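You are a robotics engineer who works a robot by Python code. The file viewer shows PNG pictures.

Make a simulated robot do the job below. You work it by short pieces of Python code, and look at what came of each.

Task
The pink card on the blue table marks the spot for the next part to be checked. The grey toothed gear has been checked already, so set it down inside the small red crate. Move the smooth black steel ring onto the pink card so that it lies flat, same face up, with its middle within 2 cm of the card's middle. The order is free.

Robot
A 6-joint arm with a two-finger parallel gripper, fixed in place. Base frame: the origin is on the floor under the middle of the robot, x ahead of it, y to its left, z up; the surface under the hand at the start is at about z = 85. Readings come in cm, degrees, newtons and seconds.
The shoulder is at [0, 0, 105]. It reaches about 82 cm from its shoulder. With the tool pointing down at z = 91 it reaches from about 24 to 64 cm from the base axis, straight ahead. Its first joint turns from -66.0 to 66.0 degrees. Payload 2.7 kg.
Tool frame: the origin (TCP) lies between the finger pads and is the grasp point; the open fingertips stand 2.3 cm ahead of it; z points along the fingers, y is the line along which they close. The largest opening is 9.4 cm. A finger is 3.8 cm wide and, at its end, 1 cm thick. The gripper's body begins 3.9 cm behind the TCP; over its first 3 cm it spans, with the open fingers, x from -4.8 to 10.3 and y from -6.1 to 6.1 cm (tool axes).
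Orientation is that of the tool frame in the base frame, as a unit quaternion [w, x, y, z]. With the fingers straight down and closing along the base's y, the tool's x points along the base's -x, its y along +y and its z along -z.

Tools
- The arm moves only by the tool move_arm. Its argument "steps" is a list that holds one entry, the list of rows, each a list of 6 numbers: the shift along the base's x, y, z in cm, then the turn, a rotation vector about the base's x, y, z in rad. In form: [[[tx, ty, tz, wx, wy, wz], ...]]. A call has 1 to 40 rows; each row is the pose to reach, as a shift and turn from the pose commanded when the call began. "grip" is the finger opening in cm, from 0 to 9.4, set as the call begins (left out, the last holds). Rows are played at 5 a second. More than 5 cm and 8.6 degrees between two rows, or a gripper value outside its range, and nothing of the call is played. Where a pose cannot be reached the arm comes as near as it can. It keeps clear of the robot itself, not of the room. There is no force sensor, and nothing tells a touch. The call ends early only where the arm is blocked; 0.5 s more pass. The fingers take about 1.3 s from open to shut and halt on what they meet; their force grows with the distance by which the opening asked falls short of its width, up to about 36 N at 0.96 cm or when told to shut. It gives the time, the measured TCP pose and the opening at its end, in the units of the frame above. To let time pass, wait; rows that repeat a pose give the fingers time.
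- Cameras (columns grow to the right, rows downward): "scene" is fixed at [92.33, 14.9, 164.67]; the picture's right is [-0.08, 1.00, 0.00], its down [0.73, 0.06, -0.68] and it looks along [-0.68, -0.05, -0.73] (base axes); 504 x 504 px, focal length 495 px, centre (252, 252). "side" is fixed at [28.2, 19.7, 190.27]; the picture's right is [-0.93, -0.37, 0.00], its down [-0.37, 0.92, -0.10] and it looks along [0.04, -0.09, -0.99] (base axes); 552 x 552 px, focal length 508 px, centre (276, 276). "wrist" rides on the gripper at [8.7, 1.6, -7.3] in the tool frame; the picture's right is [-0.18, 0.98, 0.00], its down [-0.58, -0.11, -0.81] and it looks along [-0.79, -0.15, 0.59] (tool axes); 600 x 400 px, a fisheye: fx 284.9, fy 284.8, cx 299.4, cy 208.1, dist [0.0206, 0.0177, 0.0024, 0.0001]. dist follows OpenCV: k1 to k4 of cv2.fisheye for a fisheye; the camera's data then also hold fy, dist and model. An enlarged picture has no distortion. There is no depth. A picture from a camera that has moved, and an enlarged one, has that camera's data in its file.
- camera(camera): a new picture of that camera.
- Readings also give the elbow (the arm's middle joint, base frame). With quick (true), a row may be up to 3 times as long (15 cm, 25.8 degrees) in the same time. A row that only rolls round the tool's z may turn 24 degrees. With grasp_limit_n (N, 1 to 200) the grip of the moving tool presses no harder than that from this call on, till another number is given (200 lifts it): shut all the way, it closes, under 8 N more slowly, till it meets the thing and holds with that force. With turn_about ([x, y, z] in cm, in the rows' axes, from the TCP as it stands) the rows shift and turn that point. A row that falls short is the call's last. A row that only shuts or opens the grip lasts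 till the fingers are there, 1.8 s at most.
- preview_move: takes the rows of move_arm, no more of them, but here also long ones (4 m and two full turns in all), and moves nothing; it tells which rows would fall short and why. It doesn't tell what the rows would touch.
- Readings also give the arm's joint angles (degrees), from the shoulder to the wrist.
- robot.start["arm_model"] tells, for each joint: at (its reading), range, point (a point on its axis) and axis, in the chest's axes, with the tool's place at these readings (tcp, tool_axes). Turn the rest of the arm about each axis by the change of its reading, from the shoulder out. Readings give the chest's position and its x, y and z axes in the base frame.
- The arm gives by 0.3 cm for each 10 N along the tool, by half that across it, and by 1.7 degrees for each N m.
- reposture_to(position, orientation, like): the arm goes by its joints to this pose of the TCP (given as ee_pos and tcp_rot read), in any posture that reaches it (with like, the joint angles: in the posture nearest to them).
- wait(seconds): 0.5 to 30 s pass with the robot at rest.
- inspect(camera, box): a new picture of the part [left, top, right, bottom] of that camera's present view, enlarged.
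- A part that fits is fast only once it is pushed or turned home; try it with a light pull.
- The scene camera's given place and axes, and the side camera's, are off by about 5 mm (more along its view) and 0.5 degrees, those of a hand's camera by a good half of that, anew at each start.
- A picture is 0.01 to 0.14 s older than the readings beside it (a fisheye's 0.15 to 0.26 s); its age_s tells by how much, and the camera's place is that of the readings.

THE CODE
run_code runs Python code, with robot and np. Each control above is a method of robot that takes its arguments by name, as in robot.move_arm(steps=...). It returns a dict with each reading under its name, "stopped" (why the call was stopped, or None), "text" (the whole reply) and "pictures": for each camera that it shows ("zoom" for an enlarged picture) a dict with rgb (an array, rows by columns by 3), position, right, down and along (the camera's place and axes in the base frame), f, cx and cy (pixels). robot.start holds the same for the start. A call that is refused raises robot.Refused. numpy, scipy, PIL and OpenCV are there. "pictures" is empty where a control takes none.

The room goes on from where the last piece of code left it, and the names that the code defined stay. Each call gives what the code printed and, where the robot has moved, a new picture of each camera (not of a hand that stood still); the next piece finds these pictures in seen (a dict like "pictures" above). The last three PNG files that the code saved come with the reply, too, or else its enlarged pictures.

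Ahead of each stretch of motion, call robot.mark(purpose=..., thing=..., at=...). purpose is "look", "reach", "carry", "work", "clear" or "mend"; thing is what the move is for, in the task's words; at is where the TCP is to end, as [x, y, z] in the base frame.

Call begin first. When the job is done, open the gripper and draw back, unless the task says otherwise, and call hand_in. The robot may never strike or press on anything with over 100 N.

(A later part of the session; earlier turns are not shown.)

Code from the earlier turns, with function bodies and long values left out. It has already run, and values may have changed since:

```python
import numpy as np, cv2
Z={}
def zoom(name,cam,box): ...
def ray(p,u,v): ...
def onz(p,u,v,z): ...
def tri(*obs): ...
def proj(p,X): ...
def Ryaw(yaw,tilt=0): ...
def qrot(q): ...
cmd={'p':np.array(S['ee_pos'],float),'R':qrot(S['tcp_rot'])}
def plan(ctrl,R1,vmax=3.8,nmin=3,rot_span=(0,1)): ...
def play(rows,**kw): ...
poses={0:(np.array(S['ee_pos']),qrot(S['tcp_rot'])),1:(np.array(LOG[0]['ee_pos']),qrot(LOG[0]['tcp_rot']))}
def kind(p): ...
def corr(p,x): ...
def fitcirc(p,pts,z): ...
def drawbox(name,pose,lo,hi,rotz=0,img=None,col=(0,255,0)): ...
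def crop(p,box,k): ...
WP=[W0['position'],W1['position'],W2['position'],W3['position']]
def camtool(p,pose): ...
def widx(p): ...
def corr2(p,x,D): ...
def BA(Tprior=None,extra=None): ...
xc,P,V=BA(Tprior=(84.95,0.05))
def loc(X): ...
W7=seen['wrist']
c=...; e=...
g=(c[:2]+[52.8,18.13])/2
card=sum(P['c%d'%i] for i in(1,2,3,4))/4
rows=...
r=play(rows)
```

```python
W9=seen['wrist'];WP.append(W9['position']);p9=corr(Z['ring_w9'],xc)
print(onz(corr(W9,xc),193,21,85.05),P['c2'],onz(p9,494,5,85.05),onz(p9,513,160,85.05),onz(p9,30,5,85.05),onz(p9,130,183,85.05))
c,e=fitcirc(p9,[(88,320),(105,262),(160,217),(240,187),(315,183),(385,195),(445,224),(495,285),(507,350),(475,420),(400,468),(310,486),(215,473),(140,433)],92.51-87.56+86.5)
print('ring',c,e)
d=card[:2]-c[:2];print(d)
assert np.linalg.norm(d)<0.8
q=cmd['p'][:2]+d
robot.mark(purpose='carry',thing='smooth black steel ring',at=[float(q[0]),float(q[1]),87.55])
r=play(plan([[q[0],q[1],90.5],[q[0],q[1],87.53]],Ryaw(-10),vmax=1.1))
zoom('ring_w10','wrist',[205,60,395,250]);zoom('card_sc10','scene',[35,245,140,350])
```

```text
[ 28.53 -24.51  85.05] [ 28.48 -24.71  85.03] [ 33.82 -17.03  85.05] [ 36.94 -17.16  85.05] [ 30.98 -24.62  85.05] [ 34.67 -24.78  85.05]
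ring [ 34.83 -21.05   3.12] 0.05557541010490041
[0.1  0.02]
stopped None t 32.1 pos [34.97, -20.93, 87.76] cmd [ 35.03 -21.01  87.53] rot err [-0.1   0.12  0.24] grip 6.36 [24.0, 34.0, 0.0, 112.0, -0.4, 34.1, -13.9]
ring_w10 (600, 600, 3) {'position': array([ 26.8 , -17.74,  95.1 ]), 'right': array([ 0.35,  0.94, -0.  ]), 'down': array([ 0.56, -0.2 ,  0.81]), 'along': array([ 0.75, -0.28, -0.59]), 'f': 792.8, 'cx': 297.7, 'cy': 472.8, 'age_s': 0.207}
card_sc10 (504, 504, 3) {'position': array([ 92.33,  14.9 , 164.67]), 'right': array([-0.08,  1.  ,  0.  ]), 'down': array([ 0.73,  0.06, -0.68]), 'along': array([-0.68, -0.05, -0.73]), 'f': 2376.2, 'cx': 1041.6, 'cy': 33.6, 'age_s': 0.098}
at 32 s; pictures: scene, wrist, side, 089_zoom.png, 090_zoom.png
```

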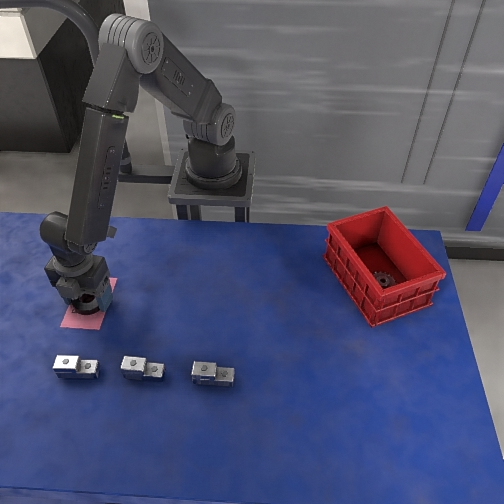

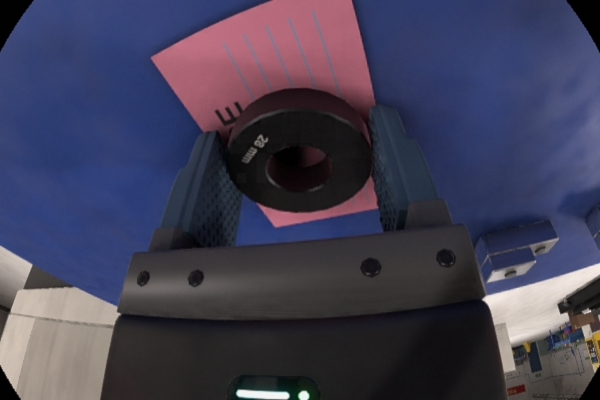

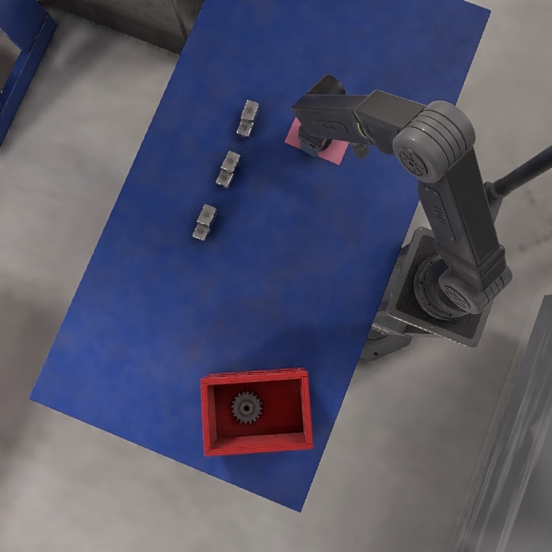

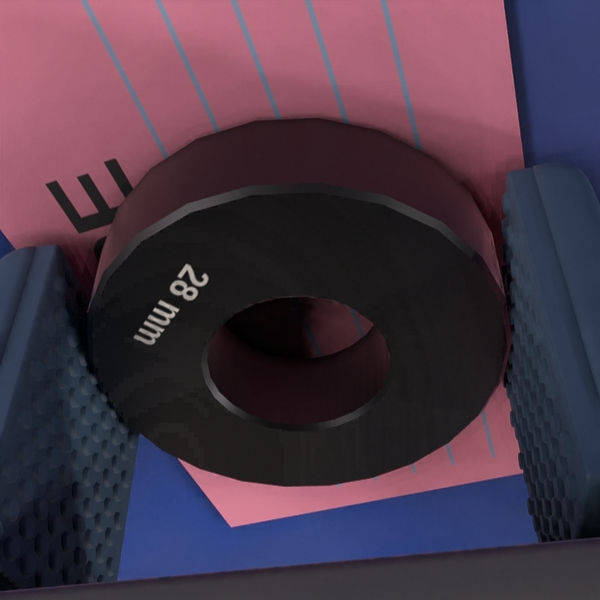

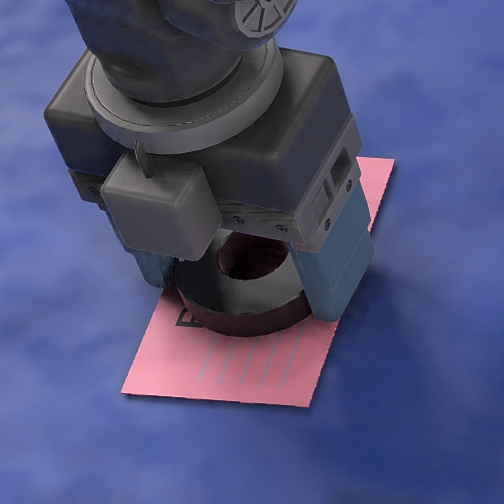

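```python
p=cmd['p'].copy()
robot.mark(purpose='clear',thing='smooth black steel ring',at=[float(p[0]),float(p[1]),103.0])
r=play([[0,0,0,0,0,0]],grip=9.0)
r=play(plan([[p[0],p[1],103.0]],Ryaw(-10),vmax=3.2))
zoom('fin_sc','scene',[45,258,133,346]);zoom('fin_w','wrist',[210,0,390,180]);zoom('fin_si','side',[188,343,328,483])
```

```text
stopped None t 33.1 pos [35.0, -20.93, 87.77] cmd [ 35.03 -21.01  87.53] rot err [-0.1   0.12  0.24] grip 8.96 [24.0, 34.3, 0.0, 112.0, -0.4, 33.8, -13.9]
stopped None t 35.2 pos [34.75, -20.95, 102.91] cmd [ 35.03 -21.01 103.  ] rot err [-0.09  0.24  0.24] grip 8.96 [24.1, 16.5, 0.0, 105.7, -0.2, 57.9, -14.1]
fin_sc (504, 504, 3) {'position': array([ 92.33,  14.9 , 164.67]), 'right': array([-0.08,  1.  ,  0.  ]), 'down': array([ 0.73,  0.06, -0.68]), 'along': array([-0.68, -0.05, -0.73]), 'f': 2835.2, 'cx': 1185.5, 'cy': -34.4, 'age_s': 0.103}
fin_w (600, 600, 3) {'position': array([ 26.8 , -17.73, 110.32]), 'right': array([ 0.35,  0.94, -0.  ]), 'down': array([ 0.56, -0.2 ,  0.81]), 'along': array([ 0.75, -0.28, -0.59]), 'f': 739.9, 'cx': 297.7, 'cy': 672.9, 'age_s': 0.213}
fin_si (552, 552, 3) {'position': array([ 28.2 ,  19.7 , 190.27]), 'right': array([-0.93, -0.37,  0.  ]), 'down': array([-0.37,  0.92, -0.1 ]), 'along': array([ 0.04, -0.09, -0.99]), 'f': 2001.4, 'cx': 347.0, 'cy': -264.2, 'age_s': 0.079}
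at 35 s; pictures: scene, wrist, side, 094_zoom.png, 095_zoom.png, 096_zoom.png
```

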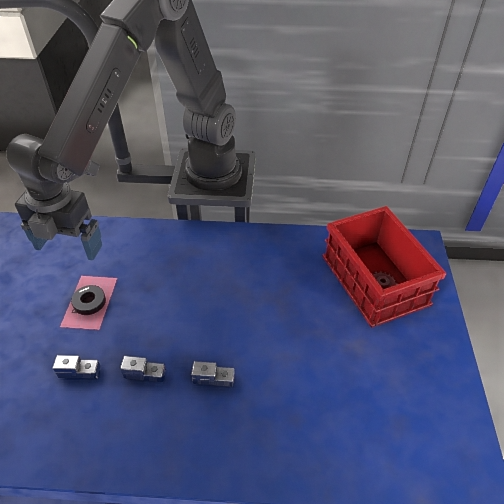

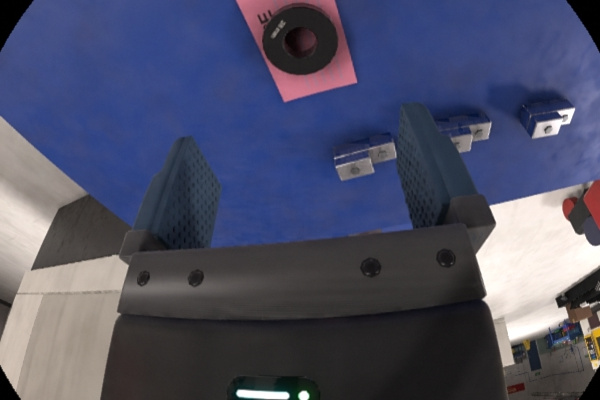

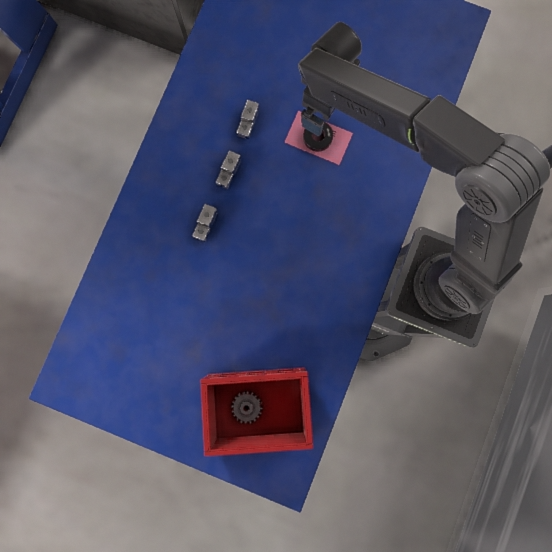

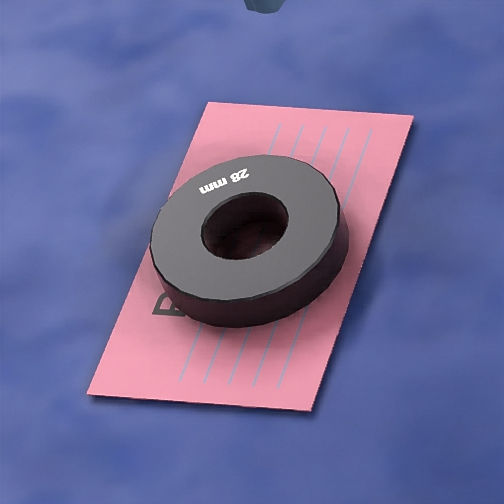

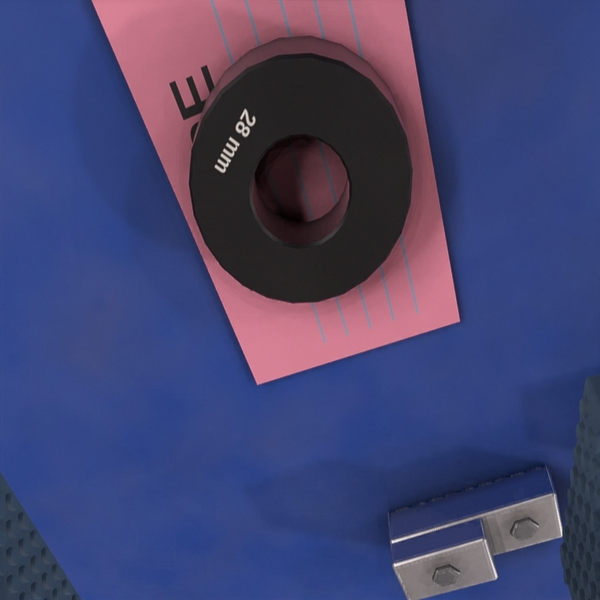

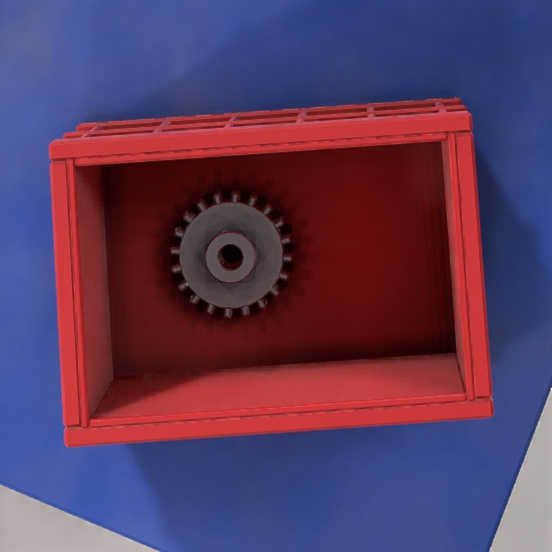

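```python
ps=corr(Z['fin_sc'],xc)
cc_=np.mean([onz(ps,u,v,85.05) for u,v in[(86,394.5),(208,101.5),(414,115),(313,411)]],0)
rc=onz(ps,245,226,86.65);print(cc_,rc,np.linalg.norm((cc_-rc)[:2]))
```

```text
[ 34.95 -21.02  85.05] [ 35.17 -20.99  86.65] 0.22309096969784875
at 35 s; pictures: none, as the robot has not moved
```

Request:
hand_in()

```text
Handed in.
```

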